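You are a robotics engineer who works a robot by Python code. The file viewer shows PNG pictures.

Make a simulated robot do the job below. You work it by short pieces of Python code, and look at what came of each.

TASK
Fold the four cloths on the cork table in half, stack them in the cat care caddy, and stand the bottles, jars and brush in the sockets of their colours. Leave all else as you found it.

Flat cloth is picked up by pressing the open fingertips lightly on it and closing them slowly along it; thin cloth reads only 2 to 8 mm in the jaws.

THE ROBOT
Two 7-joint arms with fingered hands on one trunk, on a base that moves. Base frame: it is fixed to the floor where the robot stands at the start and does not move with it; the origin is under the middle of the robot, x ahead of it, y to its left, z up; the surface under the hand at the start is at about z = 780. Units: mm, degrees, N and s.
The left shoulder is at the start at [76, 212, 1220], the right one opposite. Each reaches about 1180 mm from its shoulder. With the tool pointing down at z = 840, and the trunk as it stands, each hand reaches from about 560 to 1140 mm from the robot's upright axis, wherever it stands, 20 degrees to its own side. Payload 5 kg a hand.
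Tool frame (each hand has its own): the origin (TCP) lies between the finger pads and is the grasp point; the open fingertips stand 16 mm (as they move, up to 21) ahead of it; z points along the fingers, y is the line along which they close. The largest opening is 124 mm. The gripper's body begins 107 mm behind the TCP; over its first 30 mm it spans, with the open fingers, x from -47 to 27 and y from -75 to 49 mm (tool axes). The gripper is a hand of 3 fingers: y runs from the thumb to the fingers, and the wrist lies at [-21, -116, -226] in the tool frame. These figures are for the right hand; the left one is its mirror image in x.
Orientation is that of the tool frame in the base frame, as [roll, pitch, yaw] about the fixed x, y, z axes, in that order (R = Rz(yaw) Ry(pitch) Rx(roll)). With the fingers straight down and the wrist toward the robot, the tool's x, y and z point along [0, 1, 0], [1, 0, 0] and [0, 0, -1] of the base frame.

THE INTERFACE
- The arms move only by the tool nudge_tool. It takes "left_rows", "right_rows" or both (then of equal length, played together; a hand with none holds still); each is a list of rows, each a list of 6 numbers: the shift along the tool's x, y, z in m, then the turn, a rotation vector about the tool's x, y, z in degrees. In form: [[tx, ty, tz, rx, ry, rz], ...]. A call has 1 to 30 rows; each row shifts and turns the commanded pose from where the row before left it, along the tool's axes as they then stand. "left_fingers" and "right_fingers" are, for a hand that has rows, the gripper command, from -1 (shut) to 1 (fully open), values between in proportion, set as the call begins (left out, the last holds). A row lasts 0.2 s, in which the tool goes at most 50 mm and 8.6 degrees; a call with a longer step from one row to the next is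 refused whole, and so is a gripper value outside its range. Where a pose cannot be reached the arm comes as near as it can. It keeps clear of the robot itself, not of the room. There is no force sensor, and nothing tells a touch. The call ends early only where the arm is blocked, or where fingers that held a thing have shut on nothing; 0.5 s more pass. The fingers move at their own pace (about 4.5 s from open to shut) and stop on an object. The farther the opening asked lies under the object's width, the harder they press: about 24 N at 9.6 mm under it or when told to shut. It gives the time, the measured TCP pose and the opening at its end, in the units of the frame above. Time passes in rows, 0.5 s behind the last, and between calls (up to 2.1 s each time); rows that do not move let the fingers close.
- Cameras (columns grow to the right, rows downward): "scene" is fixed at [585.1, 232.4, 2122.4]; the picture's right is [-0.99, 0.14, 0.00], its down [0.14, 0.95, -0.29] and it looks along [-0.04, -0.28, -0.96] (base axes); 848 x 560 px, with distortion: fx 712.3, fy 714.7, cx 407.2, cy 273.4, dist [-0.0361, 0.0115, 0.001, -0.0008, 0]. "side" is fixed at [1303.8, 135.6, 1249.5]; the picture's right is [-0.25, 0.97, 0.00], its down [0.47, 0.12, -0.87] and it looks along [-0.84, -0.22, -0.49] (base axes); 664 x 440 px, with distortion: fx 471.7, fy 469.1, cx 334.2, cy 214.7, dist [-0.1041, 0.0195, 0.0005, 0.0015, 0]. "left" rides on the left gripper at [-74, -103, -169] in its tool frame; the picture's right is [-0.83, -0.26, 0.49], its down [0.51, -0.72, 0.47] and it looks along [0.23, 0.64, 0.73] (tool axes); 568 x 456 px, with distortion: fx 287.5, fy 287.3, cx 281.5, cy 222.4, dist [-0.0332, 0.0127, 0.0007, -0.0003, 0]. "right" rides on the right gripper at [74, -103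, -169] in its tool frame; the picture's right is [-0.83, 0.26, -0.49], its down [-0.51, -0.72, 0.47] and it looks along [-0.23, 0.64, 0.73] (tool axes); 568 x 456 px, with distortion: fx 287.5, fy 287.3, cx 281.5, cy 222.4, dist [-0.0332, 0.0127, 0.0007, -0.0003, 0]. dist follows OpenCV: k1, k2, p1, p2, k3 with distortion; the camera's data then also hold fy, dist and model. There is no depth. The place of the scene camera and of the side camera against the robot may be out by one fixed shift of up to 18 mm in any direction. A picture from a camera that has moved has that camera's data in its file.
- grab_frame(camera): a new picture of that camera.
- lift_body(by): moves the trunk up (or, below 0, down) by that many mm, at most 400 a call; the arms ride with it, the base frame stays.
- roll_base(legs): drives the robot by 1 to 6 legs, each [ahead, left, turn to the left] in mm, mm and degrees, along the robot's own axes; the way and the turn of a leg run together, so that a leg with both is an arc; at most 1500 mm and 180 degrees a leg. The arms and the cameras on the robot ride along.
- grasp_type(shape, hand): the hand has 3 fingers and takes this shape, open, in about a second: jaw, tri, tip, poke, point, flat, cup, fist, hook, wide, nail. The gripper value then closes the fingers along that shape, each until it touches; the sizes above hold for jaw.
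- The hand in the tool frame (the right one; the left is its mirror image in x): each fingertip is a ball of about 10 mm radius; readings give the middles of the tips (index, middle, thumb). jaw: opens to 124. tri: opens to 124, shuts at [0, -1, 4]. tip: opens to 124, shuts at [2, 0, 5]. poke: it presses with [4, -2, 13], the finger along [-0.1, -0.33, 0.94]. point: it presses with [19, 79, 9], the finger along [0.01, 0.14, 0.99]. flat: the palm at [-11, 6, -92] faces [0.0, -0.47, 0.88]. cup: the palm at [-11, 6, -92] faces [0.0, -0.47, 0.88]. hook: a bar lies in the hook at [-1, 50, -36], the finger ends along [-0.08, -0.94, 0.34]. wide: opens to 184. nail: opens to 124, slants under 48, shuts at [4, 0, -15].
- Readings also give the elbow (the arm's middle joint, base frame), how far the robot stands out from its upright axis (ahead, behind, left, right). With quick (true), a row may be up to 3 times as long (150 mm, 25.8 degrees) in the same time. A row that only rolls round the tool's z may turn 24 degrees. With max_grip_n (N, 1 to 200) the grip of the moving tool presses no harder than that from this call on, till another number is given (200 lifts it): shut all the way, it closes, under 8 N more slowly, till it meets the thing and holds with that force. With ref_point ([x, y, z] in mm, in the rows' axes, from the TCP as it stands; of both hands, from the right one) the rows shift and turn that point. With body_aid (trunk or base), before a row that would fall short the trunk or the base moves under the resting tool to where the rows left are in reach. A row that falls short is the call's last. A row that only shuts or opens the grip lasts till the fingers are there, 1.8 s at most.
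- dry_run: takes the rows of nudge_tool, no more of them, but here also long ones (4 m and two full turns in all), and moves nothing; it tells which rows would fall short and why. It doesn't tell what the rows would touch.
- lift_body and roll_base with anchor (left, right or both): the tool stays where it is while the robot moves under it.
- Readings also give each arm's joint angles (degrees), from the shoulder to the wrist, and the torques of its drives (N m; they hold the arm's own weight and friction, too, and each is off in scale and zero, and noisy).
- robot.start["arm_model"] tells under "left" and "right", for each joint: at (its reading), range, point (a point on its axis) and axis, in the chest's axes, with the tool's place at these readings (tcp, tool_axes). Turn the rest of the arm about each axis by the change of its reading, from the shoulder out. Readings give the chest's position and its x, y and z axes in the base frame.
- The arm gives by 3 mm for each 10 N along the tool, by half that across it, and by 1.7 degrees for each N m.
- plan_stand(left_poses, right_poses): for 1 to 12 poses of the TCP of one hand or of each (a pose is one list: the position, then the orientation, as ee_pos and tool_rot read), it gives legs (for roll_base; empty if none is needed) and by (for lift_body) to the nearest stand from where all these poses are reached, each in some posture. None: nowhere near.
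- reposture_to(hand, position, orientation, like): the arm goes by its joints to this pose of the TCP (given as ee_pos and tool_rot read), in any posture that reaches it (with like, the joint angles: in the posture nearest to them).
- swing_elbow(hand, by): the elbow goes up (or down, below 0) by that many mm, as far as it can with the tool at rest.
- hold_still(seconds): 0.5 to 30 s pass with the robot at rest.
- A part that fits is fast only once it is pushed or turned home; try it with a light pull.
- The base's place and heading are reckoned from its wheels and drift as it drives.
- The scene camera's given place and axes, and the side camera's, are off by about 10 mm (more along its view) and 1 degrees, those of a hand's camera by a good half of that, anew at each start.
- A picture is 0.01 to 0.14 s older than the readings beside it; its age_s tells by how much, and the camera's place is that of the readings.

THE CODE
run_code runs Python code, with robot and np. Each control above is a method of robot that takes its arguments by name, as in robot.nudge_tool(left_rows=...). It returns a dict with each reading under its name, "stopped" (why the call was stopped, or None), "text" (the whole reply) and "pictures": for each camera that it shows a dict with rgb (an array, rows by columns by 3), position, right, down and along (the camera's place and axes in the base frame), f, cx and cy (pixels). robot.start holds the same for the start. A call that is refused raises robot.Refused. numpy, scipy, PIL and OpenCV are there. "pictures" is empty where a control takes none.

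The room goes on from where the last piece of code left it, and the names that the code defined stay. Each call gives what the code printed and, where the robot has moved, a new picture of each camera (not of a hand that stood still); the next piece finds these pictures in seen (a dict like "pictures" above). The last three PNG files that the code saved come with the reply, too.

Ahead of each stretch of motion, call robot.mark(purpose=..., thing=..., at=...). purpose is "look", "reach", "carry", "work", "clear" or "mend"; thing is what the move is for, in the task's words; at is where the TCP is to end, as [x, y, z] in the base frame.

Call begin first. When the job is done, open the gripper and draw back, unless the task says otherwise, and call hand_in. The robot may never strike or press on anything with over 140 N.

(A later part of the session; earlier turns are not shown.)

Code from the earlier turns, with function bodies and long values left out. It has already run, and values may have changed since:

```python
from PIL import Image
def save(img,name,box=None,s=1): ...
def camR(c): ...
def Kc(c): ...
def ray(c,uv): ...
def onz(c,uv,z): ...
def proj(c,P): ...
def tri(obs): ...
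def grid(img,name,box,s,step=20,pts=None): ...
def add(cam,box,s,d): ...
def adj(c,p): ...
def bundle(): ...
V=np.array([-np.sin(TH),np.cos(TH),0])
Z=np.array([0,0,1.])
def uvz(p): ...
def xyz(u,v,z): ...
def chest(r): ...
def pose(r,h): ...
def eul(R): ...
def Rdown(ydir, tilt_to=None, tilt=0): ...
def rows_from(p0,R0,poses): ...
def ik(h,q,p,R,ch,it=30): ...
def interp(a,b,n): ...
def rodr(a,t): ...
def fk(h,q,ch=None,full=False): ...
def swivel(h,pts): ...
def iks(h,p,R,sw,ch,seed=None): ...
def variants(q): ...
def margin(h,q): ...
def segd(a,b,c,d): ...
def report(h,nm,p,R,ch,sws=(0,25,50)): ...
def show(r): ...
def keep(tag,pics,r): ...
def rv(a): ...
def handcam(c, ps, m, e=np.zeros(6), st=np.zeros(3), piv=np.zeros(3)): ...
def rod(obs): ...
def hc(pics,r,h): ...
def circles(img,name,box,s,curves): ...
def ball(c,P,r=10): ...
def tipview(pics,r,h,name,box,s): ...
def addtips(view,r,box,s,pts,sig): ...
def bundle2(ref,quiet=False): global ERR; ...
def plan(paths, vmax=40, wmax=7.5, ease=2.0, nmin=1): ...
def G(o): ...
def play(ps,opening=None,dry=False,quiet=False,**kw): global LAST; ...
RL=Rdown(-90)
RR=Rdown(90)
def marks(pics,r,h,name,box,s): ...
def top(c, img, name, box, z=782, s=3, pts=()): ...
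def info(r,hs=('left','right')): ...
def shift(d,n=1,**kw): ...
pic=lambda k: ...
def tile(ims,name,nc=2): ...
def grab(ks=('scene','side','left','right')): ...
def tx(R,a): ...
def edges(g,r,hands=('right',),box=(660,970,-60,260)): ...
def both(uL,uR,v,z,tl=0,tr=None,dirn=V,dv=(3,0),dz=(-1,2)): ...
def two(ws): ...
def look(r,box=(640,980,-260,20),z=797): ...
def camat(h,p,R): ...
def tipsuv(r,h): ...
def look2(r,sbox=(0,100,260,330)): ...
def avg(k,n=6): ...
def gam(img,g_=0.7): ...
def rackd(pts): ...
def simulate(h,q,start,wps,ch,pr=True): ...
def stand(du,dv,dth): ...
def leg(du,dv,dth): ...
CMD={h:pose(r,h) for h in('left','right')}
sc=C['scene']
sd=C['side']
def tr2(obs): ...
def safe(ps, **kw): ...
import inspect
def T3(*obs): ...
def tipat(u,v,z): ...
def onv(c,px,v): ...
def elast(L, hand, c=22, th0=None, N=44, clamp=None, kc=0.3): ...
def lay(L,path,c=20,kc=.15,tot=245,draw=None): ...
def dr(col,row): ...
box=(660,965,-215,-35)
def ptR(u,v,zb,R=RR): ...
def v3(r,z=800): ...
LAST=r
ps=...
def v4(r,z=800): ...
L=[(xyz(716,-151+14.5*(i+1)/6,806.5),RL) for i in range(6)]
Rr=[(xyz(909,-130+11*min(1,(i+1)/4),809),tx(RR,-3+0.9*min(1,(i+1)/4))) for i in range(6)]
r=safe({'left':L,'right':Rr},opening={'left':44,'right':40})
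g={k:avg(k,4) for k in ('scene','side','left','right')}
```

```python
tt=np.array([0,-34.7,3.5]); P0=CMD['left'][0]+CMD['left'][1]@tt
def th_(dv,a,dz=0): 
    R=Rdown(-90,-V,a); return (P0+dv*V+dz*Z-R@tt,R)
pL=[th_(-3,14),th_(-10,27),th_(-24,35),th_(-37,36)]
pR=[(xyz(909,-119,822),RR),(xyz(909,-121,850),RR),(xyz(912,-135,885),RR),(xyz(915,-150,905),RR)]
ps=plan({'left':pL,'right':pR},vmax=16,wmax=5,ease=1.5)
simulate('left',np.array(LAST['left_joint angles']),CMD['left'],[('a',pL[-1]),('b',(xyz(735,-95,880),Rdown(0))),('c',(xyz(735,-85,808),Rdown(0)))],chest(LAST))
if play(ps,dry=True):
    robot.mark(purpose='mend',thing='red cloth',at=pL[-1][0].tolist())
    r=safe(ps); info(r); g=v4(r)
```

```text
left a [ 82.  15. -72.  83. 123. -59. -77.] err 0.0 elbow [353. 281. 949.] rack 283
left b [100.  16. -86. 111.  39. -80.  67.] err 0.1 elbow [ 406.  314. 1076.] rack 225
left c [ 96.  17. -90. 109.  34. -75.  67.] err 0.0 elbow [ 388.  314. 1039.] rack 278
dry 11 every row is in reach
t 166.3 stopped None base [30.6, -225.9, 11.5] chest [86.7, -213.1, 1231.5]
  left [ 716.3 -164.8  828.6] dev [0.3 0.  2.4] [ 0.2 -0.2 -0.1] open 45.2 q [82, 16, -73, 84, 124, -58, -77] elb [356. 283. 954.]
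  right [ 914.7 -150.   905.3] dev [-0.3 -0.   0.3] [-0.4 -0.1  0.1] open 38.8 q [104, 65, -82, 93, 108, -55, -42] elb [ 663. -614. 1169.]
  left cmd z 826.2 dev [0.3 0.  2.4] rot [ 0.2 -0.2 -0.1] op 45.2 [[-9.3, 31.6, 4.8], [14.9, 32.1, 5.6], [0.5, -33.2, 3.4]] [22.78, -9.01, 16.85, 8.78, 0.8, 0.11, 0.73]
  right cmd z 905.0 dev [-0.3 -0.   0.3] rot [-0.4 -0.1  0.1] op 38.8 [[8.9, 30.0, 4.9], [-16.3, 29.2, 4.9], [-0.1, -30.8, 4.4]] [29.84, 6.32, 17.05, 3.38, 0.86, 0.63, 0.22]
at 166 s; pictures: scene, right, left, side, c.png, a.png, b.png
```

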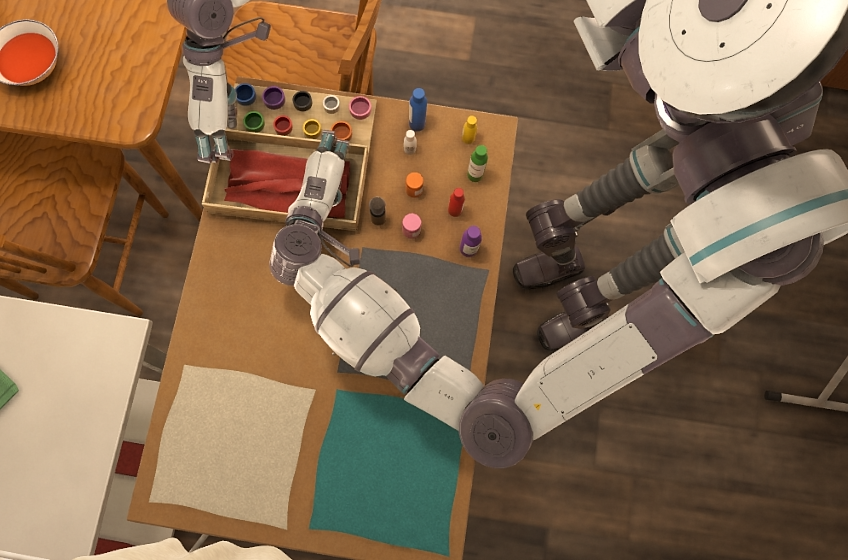

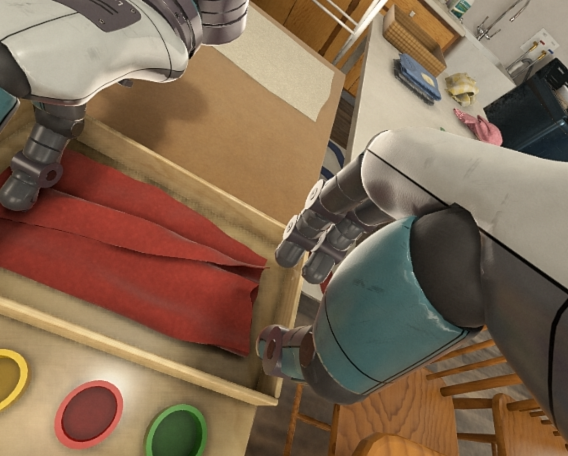

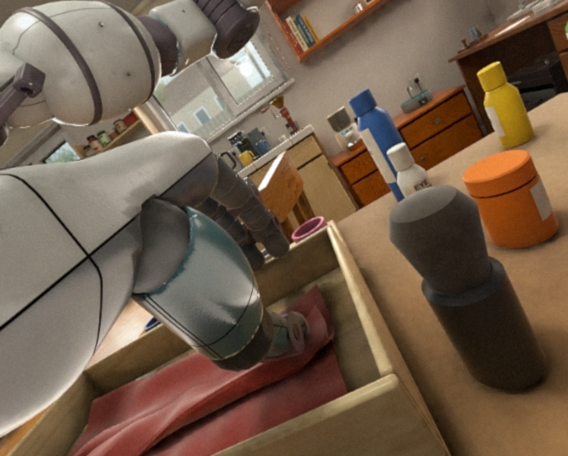

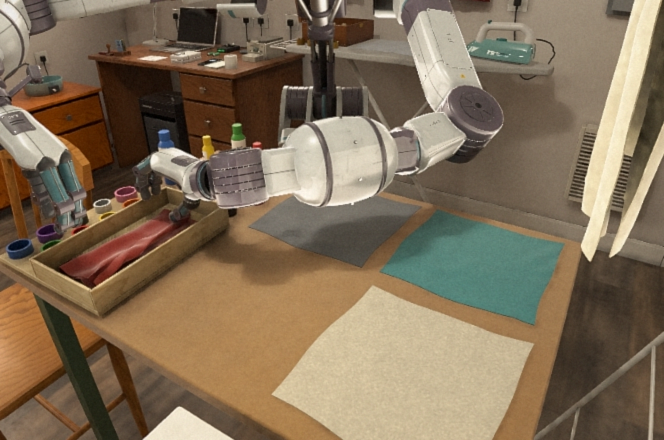

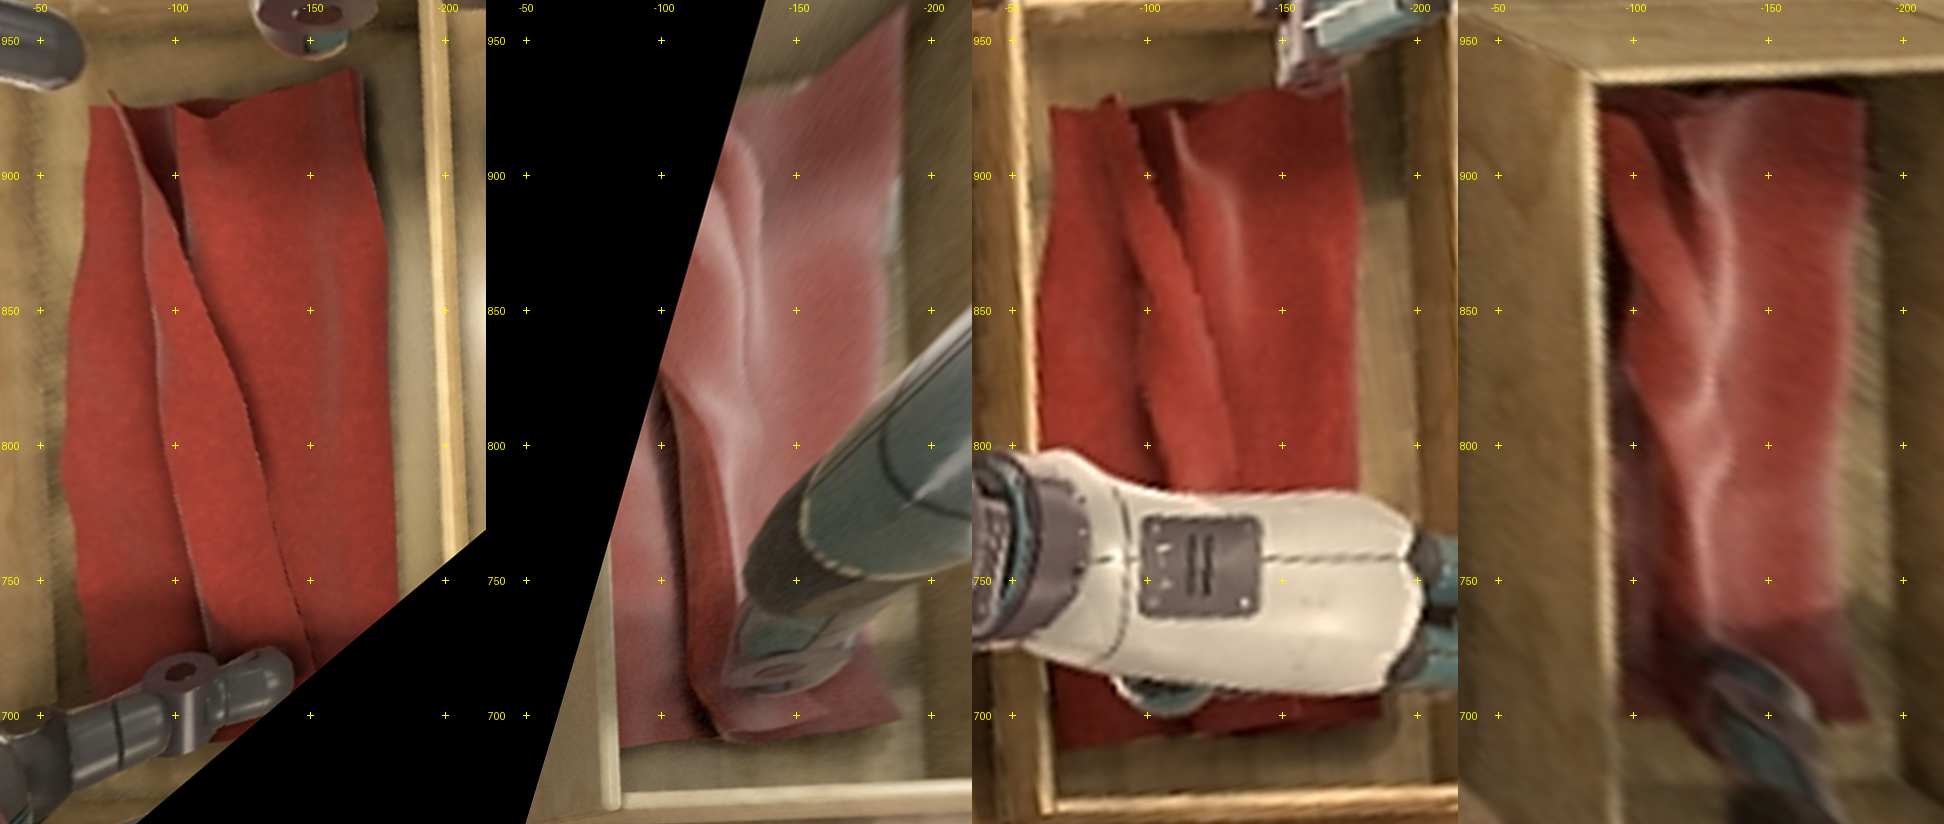

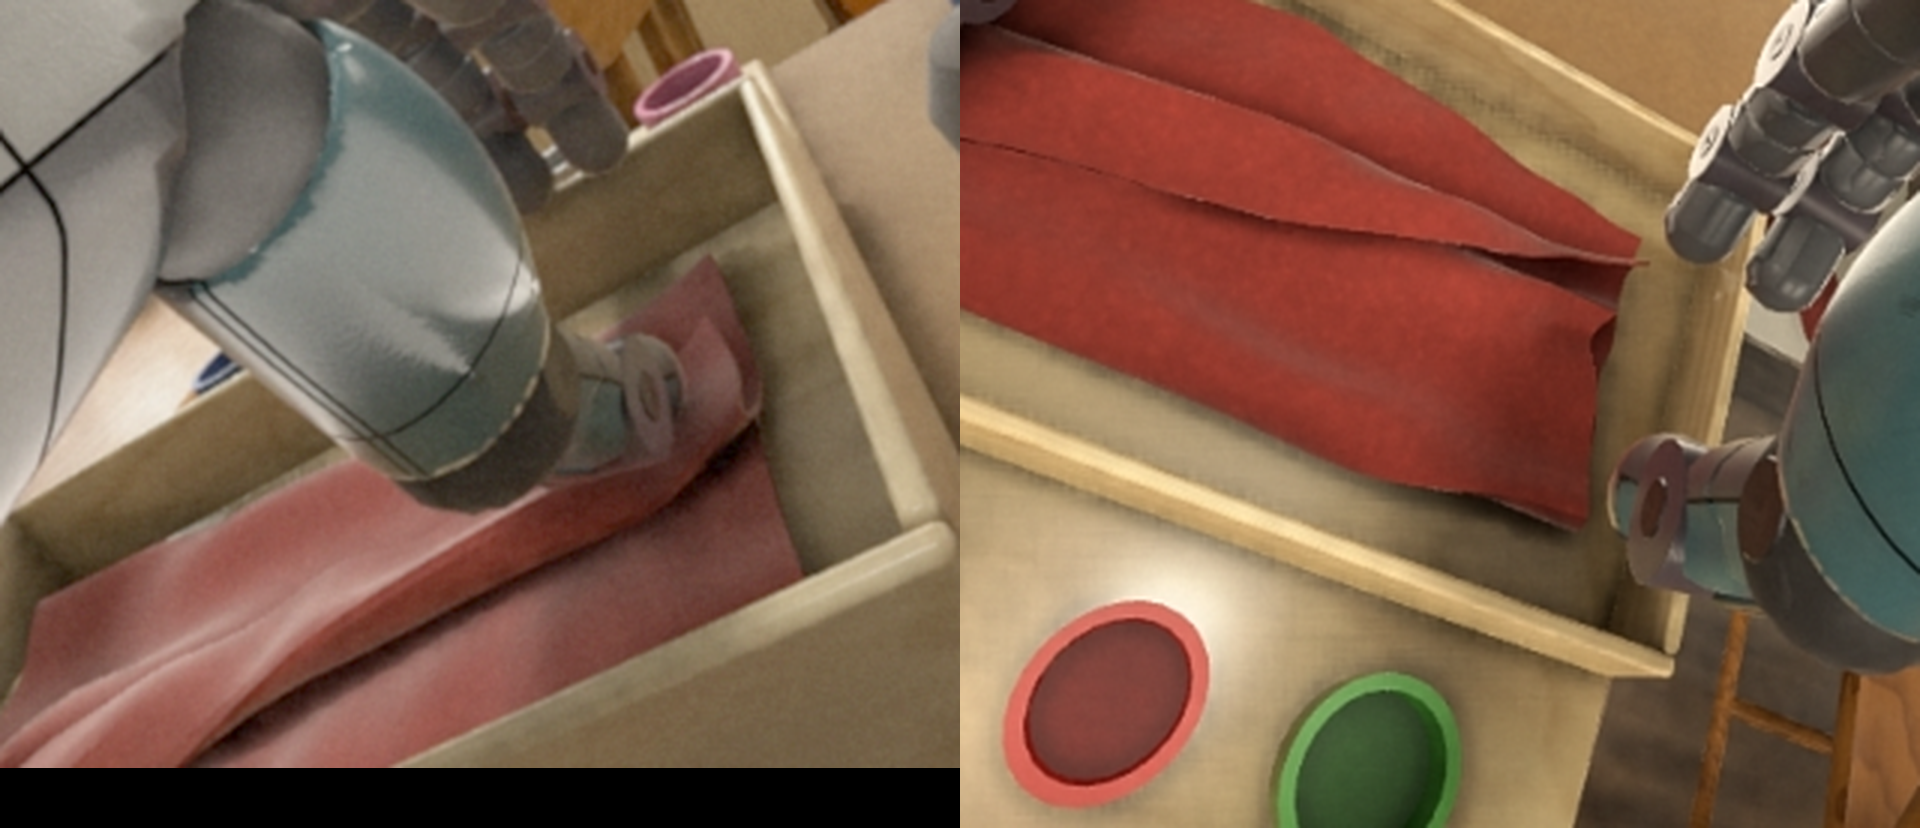

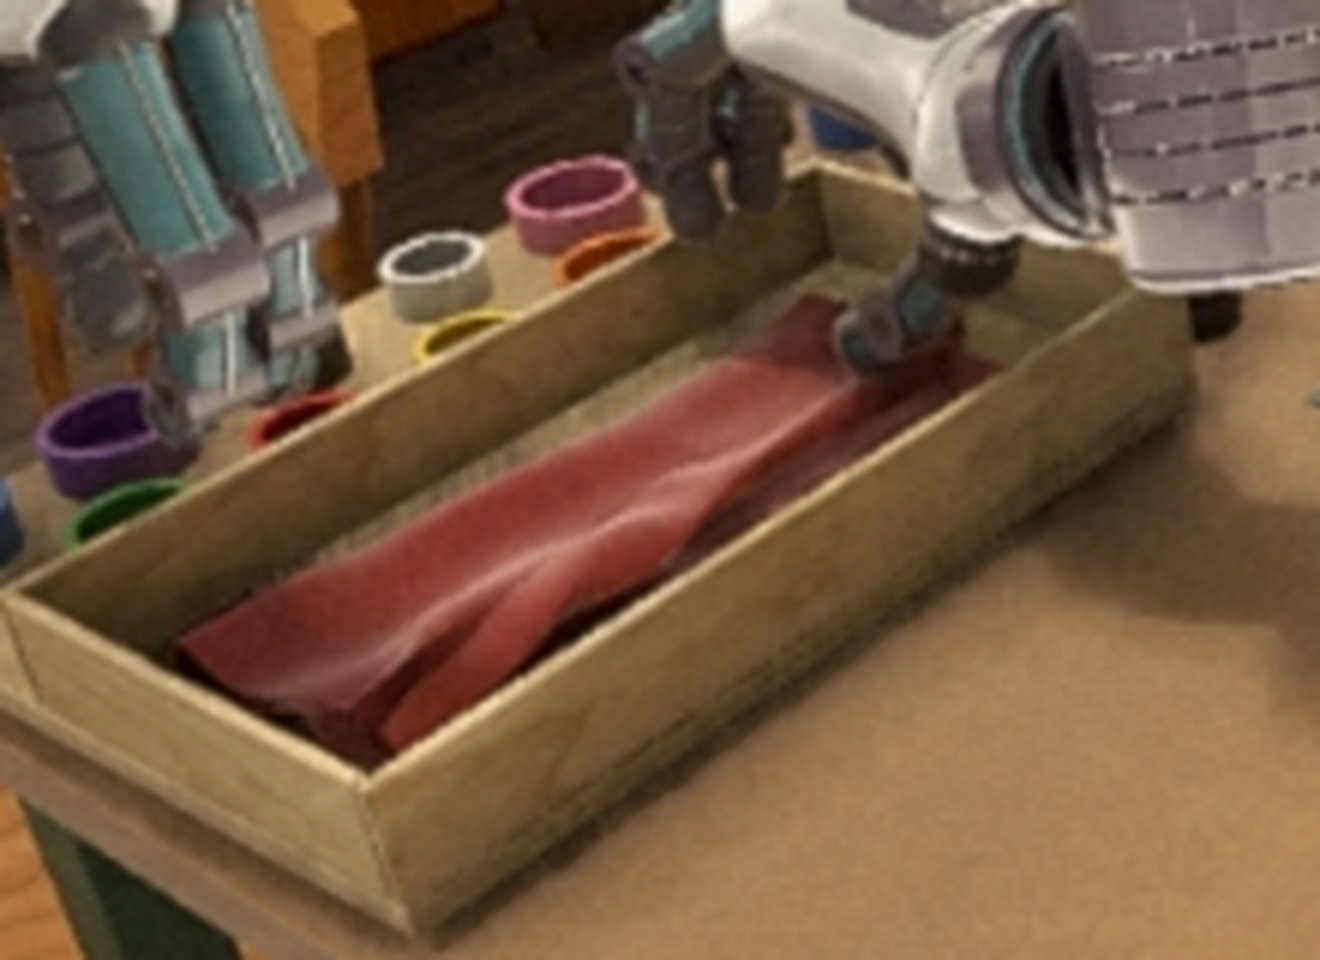

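```python
tt=np.array([0.3,-33.5,3.5]); RT=Rdown(-90,-V,13)
def th(u,v,z,R=RT): return (xyz(u+1,v-1,z)-R@tt,R)    # told centre height z; u,v true
pL=[(xyz(718,-163,850),Rdown(-90,-V,32)),th(800,-110,868,Rdown(-90,-V,20)),th(900,-100,858),th(919,-100,838),th(919,-99,811),th(900,-100,810),th(870,-101,810),th(835,-103,810)]
pR=[(xyz(918,-185,925),RR),(xyz(925,-265,945),RR)]+[(xyz(930,-290,950),RR)]*6
ps=plan({'left':pL[:4],'right':pR[:4]},vmax=30)
simulate('left',np.array(LAST['left_joint angles']),CMD['left'],[(str(i),w) for i,w in enumerate(pL)],chest(LAST))
if play(ps,dry=True):
    robot.mark(purpose='mend',thing='red cloth',at=pL[-1][0].tolist())
    r=safe(ps); info(r); g=v4(r)
```

```text
Traceback (most recent call last):
  File "code91", line 6, in <module>
    simulate('left',np.array(LAST['left_joint angles']),CMD['left'],[(str(i),w) for i,w in enumerate(pL)],chest(LAST))
    ~~~~~~~~^^^^^^^^^^^^^^^^^^^^^^^^^^^^^^^^^^^^^^^^^^^^^^^^^^^^^^^^^^^^^^^^^^^^^^^^^^^^^^^^^^^^^^^^^^^^^^^^^^^^^^^^^^
  File "code42", line 16, in simulate
    q,ep,er,pts=ik(h,q,p,R,ch); dm=min(dm,rackd(pts)); em=max(em,ep)
                                          ~~~~~^^^^^
  File "code42", line 10, in rackd
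    return RT.query(P)[0].min()
           ^^^^^^^^
AttributeError: 'numpy.ndarray' object has no attribute 'query'
at 166 s; pictures: none, as the robot has not moved
```

```python
RTH=RT
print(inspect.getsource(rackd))
import types
used=set()
for k,f_ in list(globals().items()):
    if isinstance(f_,types.FunctionType):
        def names(co):
            s=set(co.co_names)
            for c0 in co.co_consts:
                if isinstance(c0,types.CodeType): s|=names(c0)
            return s
        used|={n for n in names(f_.__code__) if n in globals() and not isinstance(globals()[n],(types.FunctionType,types.ModuleType,type))}
print(sorted(used))
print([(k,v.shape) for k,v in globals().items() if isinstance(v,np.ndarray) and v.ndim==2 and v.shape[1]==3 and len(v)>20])
```

```text
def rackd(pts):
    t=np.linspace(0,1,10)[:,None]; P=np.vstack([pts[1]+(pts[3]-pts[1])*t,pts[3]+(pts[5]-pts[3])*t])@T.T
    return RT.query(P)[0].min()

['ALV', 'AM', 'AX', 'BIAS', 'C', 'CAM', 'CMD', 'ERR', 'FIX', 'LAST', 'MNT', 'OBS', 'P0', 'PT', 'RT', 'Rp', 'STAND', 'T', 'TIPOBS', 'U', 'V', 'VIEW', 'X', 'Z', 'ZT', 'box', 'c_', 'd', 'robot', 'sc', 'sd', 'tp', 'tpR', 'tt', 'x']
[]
at 166 s; pictures: none, as the robot has not moved
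```

```python
from scipy.spatial import cKDTree
_p=[(u,533+0.356*(1290-z),z) for u in range(385,941,15) for z in range(700,1600,15)]+[(u,512,z) for u in range(600,861,15) for z in range(1000,1400,15)]
RT=cKDTree(np.array(_p,float))
def th(u,v,z,R=RTH): return (xyz(u+1,v-1,z)-R@tt,R)
simulate('left',np.array(LAST['left_joint angles']),CMD['left'],[(str(i),w) for i,w in enumerate(pL)],chest(LAST))
if play(ps,dry=True):
    robot.mark(purpose='mend',thing='red cloth',at=pL[-1][0].tolist())
    r=safe(ps); info(r); g=v4(r)
```

```text
left 0 [ 86.  16. -75.  86. 122. -57. -72.] err 0.0 elbow [366. 294. 979.] rack 311
left 1 [ 97.   9. -78.  73. 119. -63. -68.] err 0.0 elbow [ 436.  263. 1055.] rack 298
left 2 [102.  -6. -79.  45. 118. -72. -78.] err 0.0 elbow [ 500.  161. 1096.] rack 301
left 3 [102. -10. -79.  35. 119. -74. -83.] err 0.0 elbow [ 511.  122. 1096.] rack 368
left 4 [100. -12. -79.  32. 119. -74. -86.] err 0.0 elbow [ 511.  110. 1086.] rack 401
left 5 [ 99.  -7. -80.  41. 118. -71. -82.] err 0.0 elbow [ 498.  145. 1075.] rack 381
left 6 [ 98.  -2. -81.  52. 117. -68. -77.] err 0.0 elbow [ 480.  186. 1064.] rack 348
left 7 [ 98.   3. -82.  63. 115. -65. -72.] err 0.0 elbow [ 461.  221. 1056.] rack 322
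dry 12 every row is in reach
t 169.2 stopped None base [30.5, -225.8, 11.5] chest [86.9, -213.4, 1231.2]
  left [ 920.  -133.5  850.2] dev [ 0.3 -0.7  1.3] [-0.2 -0.   0.1] open 45.2 q [103, -10, -81, 35, 122, -73, -84] elb [ 513.  123. 1101.]
  right [ 930.5 -289.9  950.5] dev [0.5 0.1 0.5] [0.1 0.1 0.1] open 38.8 q [104, 76, -77, 92, 115, -64, -53] elb [ 609. -686. 1190.]
  left cmd z 848.9 dev [ 0.3 -0.7  1.3] rot [-0.2 -0.   0.1] op 45.2 [[-9.3, 31.6, 4.8], [14.9, 32.1, 5.6], [0.5, -33.2, 3.4]] [31.11, -11.59, 13.81, 3.66, 1.34, 0.03, 0.74]
  right cmd z 950.0 dev [0.5 0.1 0.5] rot [0.1 0.1 0.1] op 38.8 [[8.9, 30.0, 4.9], [-16.3, 29.2, 4.9], [-0.1, -30.8, 4.4]] [24.22, 8.47, 17.08, 3.32, 1.11, 0.7, 0.16]
at 169 s; pictures: scene, right, left, side, c.png, a.png, b.png
```

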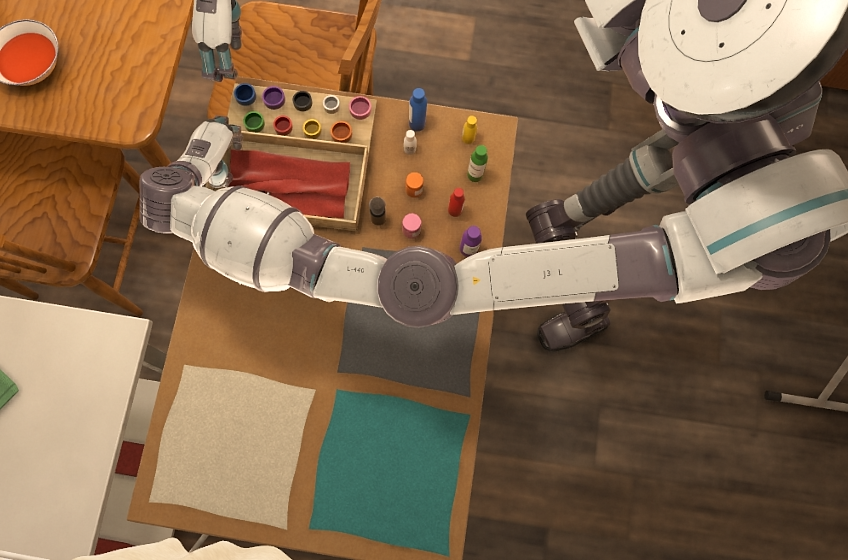

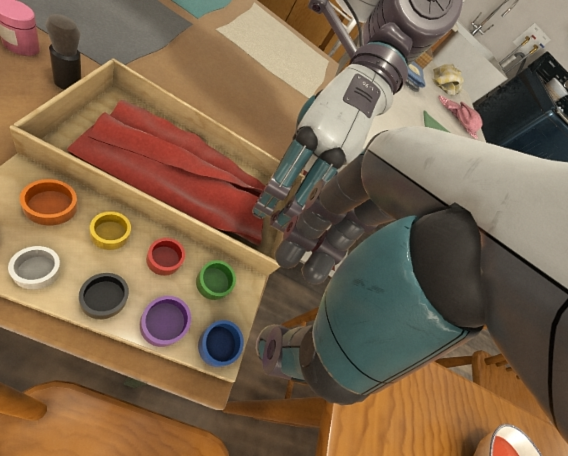

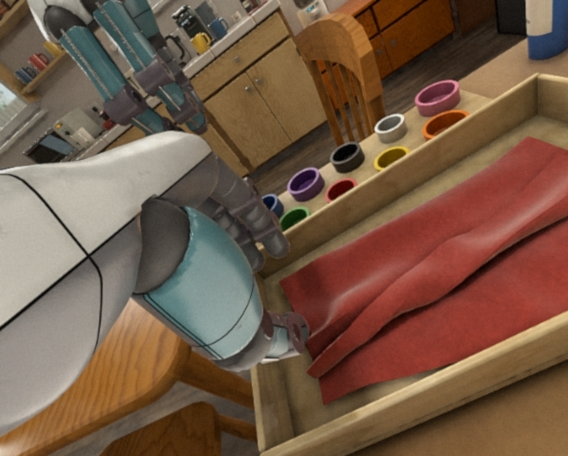

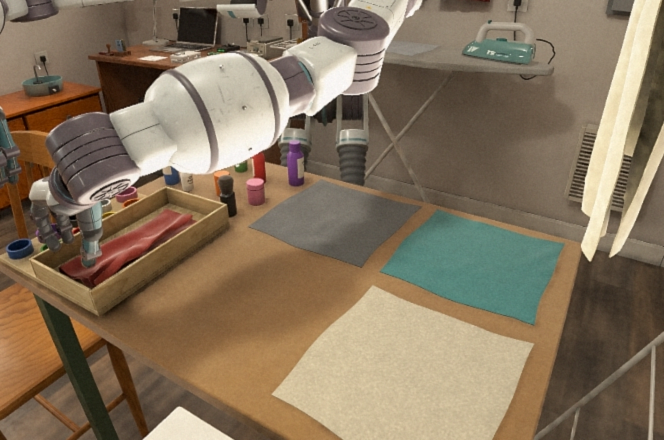

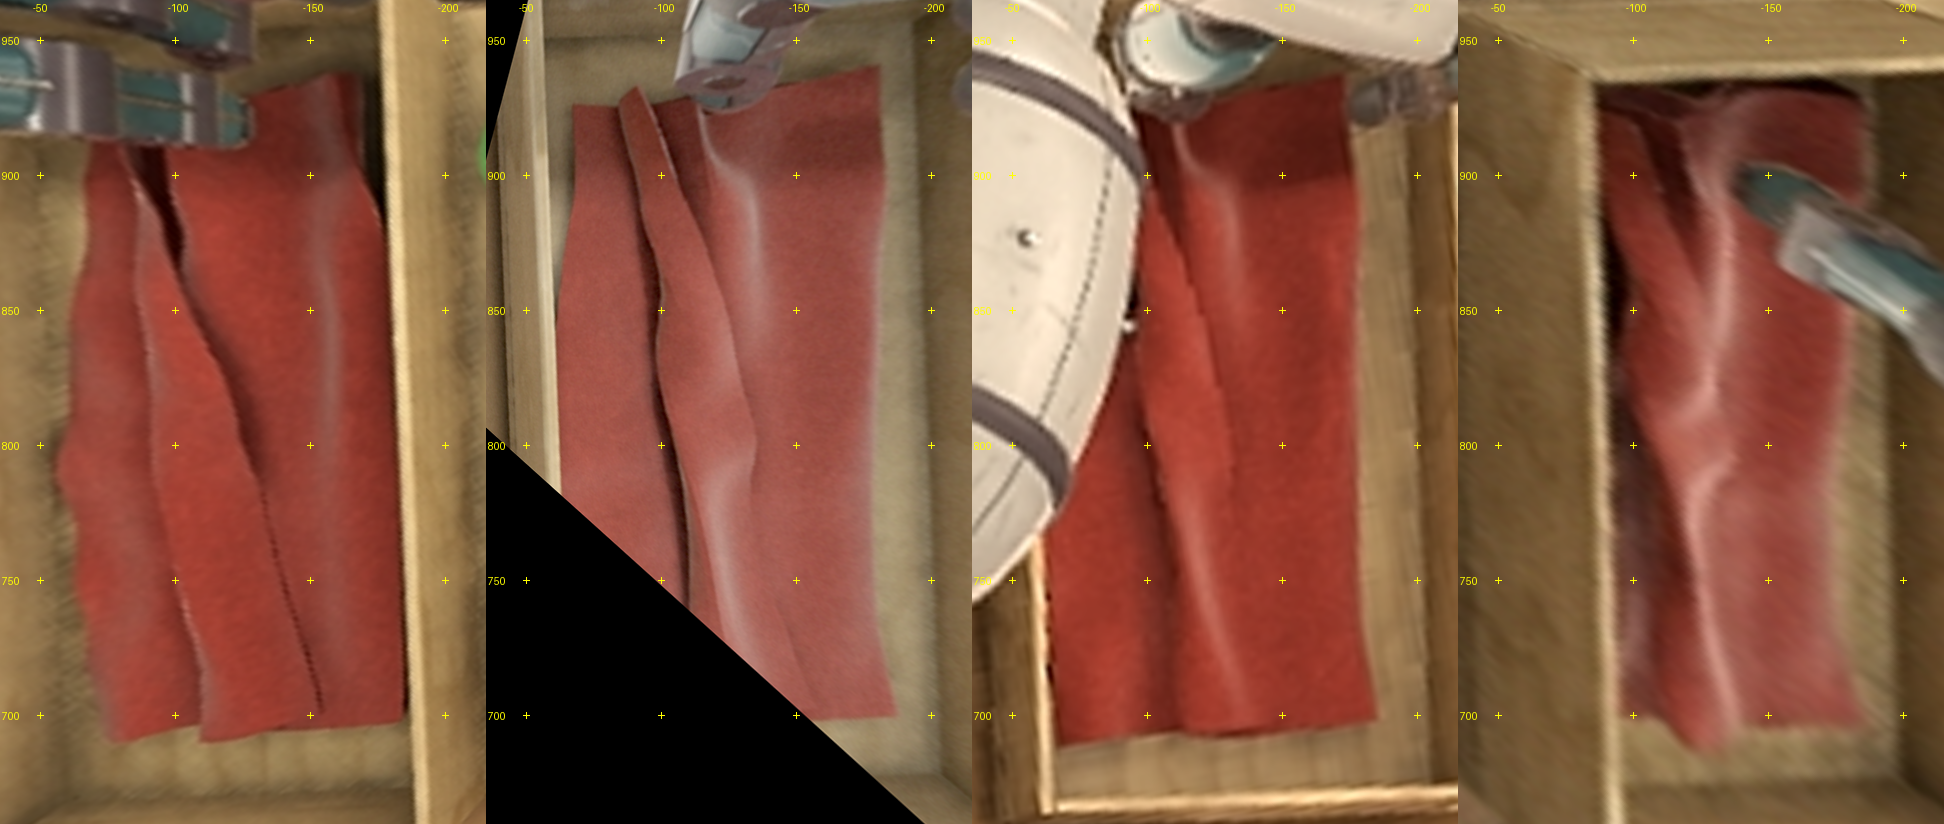

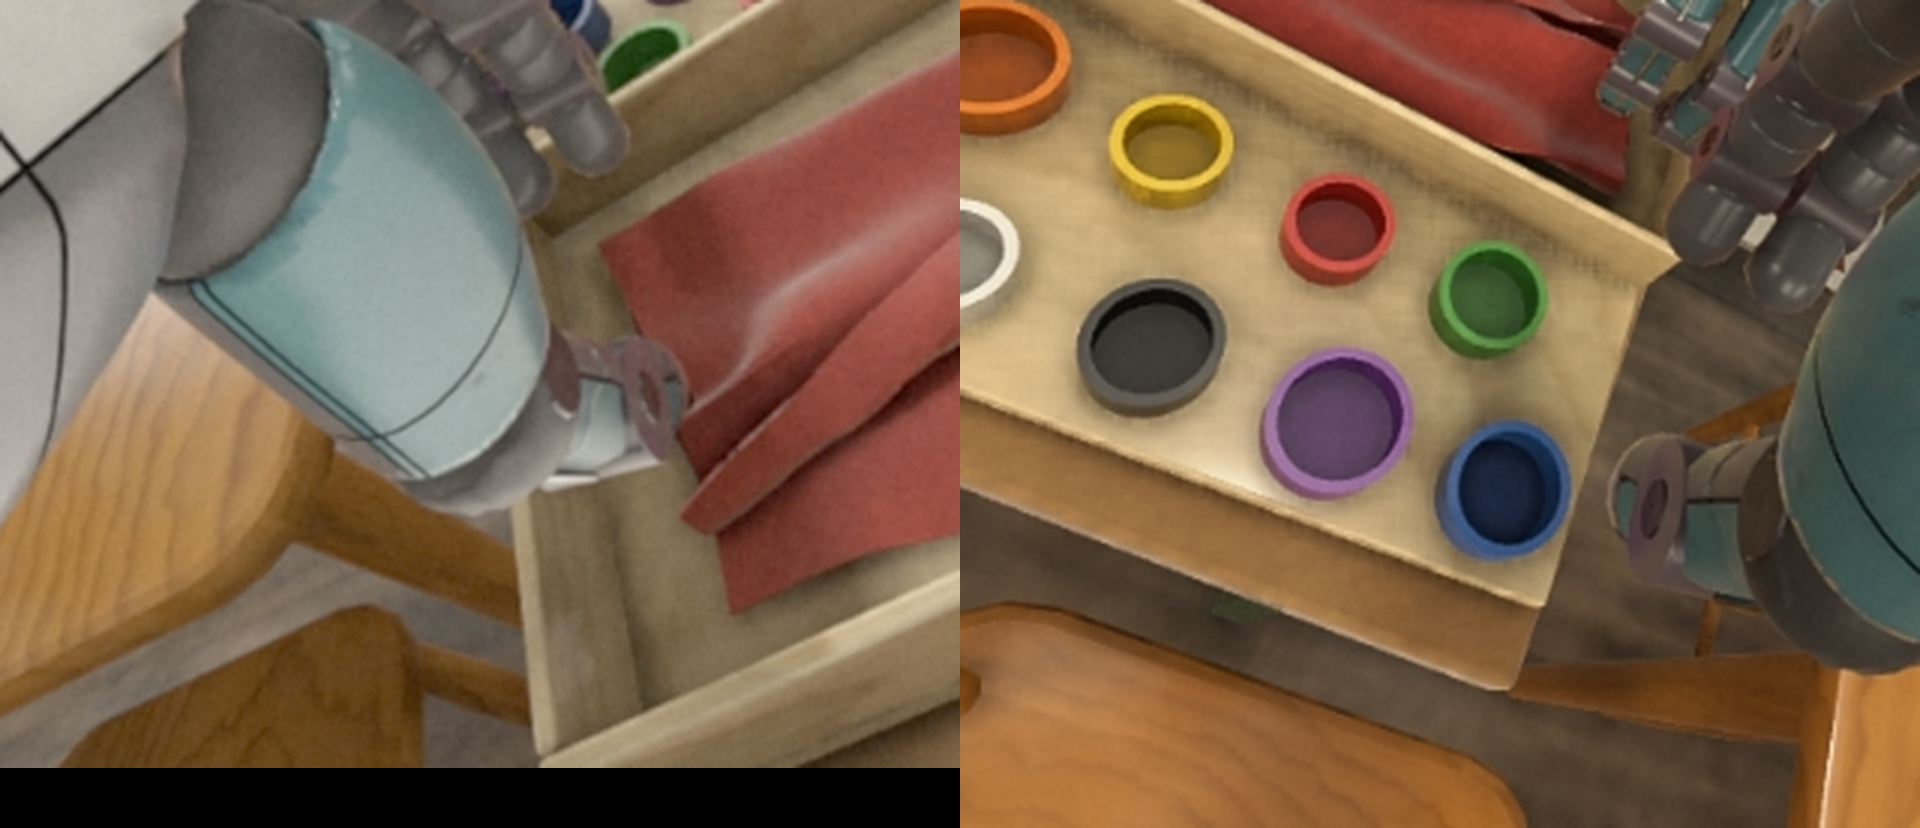

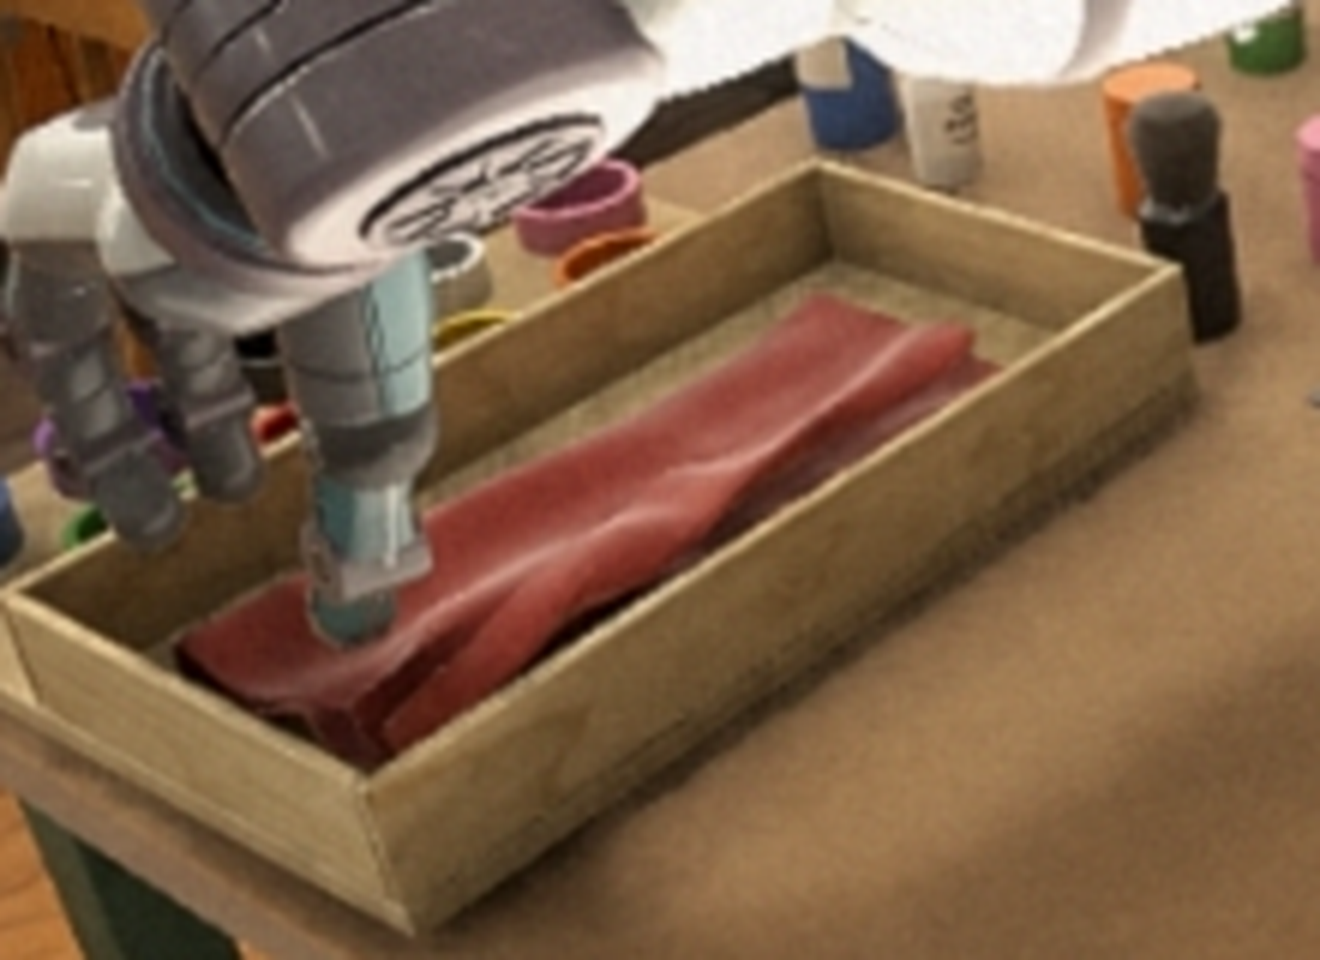

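```python
ps=plan({'left':[th(920,-101,822),th(919,-101,810.5),th(900,-101,809.5),th(870,-102,809.5),th(835,-104,809.5)]},vmax=10,ease=1.5)
if play(ps,dry=True):
    r=safe(ps); info(r,('left',)); g=v4(r)
    tile([Image.fromarray(gam(g['left']['rgb'])).crop((200,150,568,456)).resize((920,765),Image.LANCZOS),Image.fromarray(g['right']['rgb']).crop((40,70,320,280)).resize((1000,750),Image.LANCZOS)],'a.png')
```

```text
dry 13 every row is in reach
t 172.2 stopped None base [30.6, -225.9, 11.5] chest [87.0, -213.7, 1231.5]
  left [ 836.1 -138.2  820.8] dev [ 0.4 -1.3  0.4] [-0.2 -0.   0.1] open 45.2 q [99, 3, -85, 63, 119, -63, -73] elb [ 465.  224. 1067.]
  right [ 930.5 -290.2  950. ] dev [ 0.5 -0.2  0. ] [0.1 0.1 0.1] open 38.8 q [104, 76, -77, 92, 115, -64, -53] elb [ 609. -686. 1190.]
  left cmd z 820.4 dev [ 0.4 -1.3  0.4] rot [-0.2 -0.   0.1] op 45.2 [[-9.3, 31.6, 4.8], [14.9, 32.1, 5.6], [0.5, -33.2, 3.4]] [29.08, -10.1, 20.09, 4.15, 1.27, 0.15, 0.83]
at 172 s; pictures: scene, left, side, c.png, b.png, a.png
```

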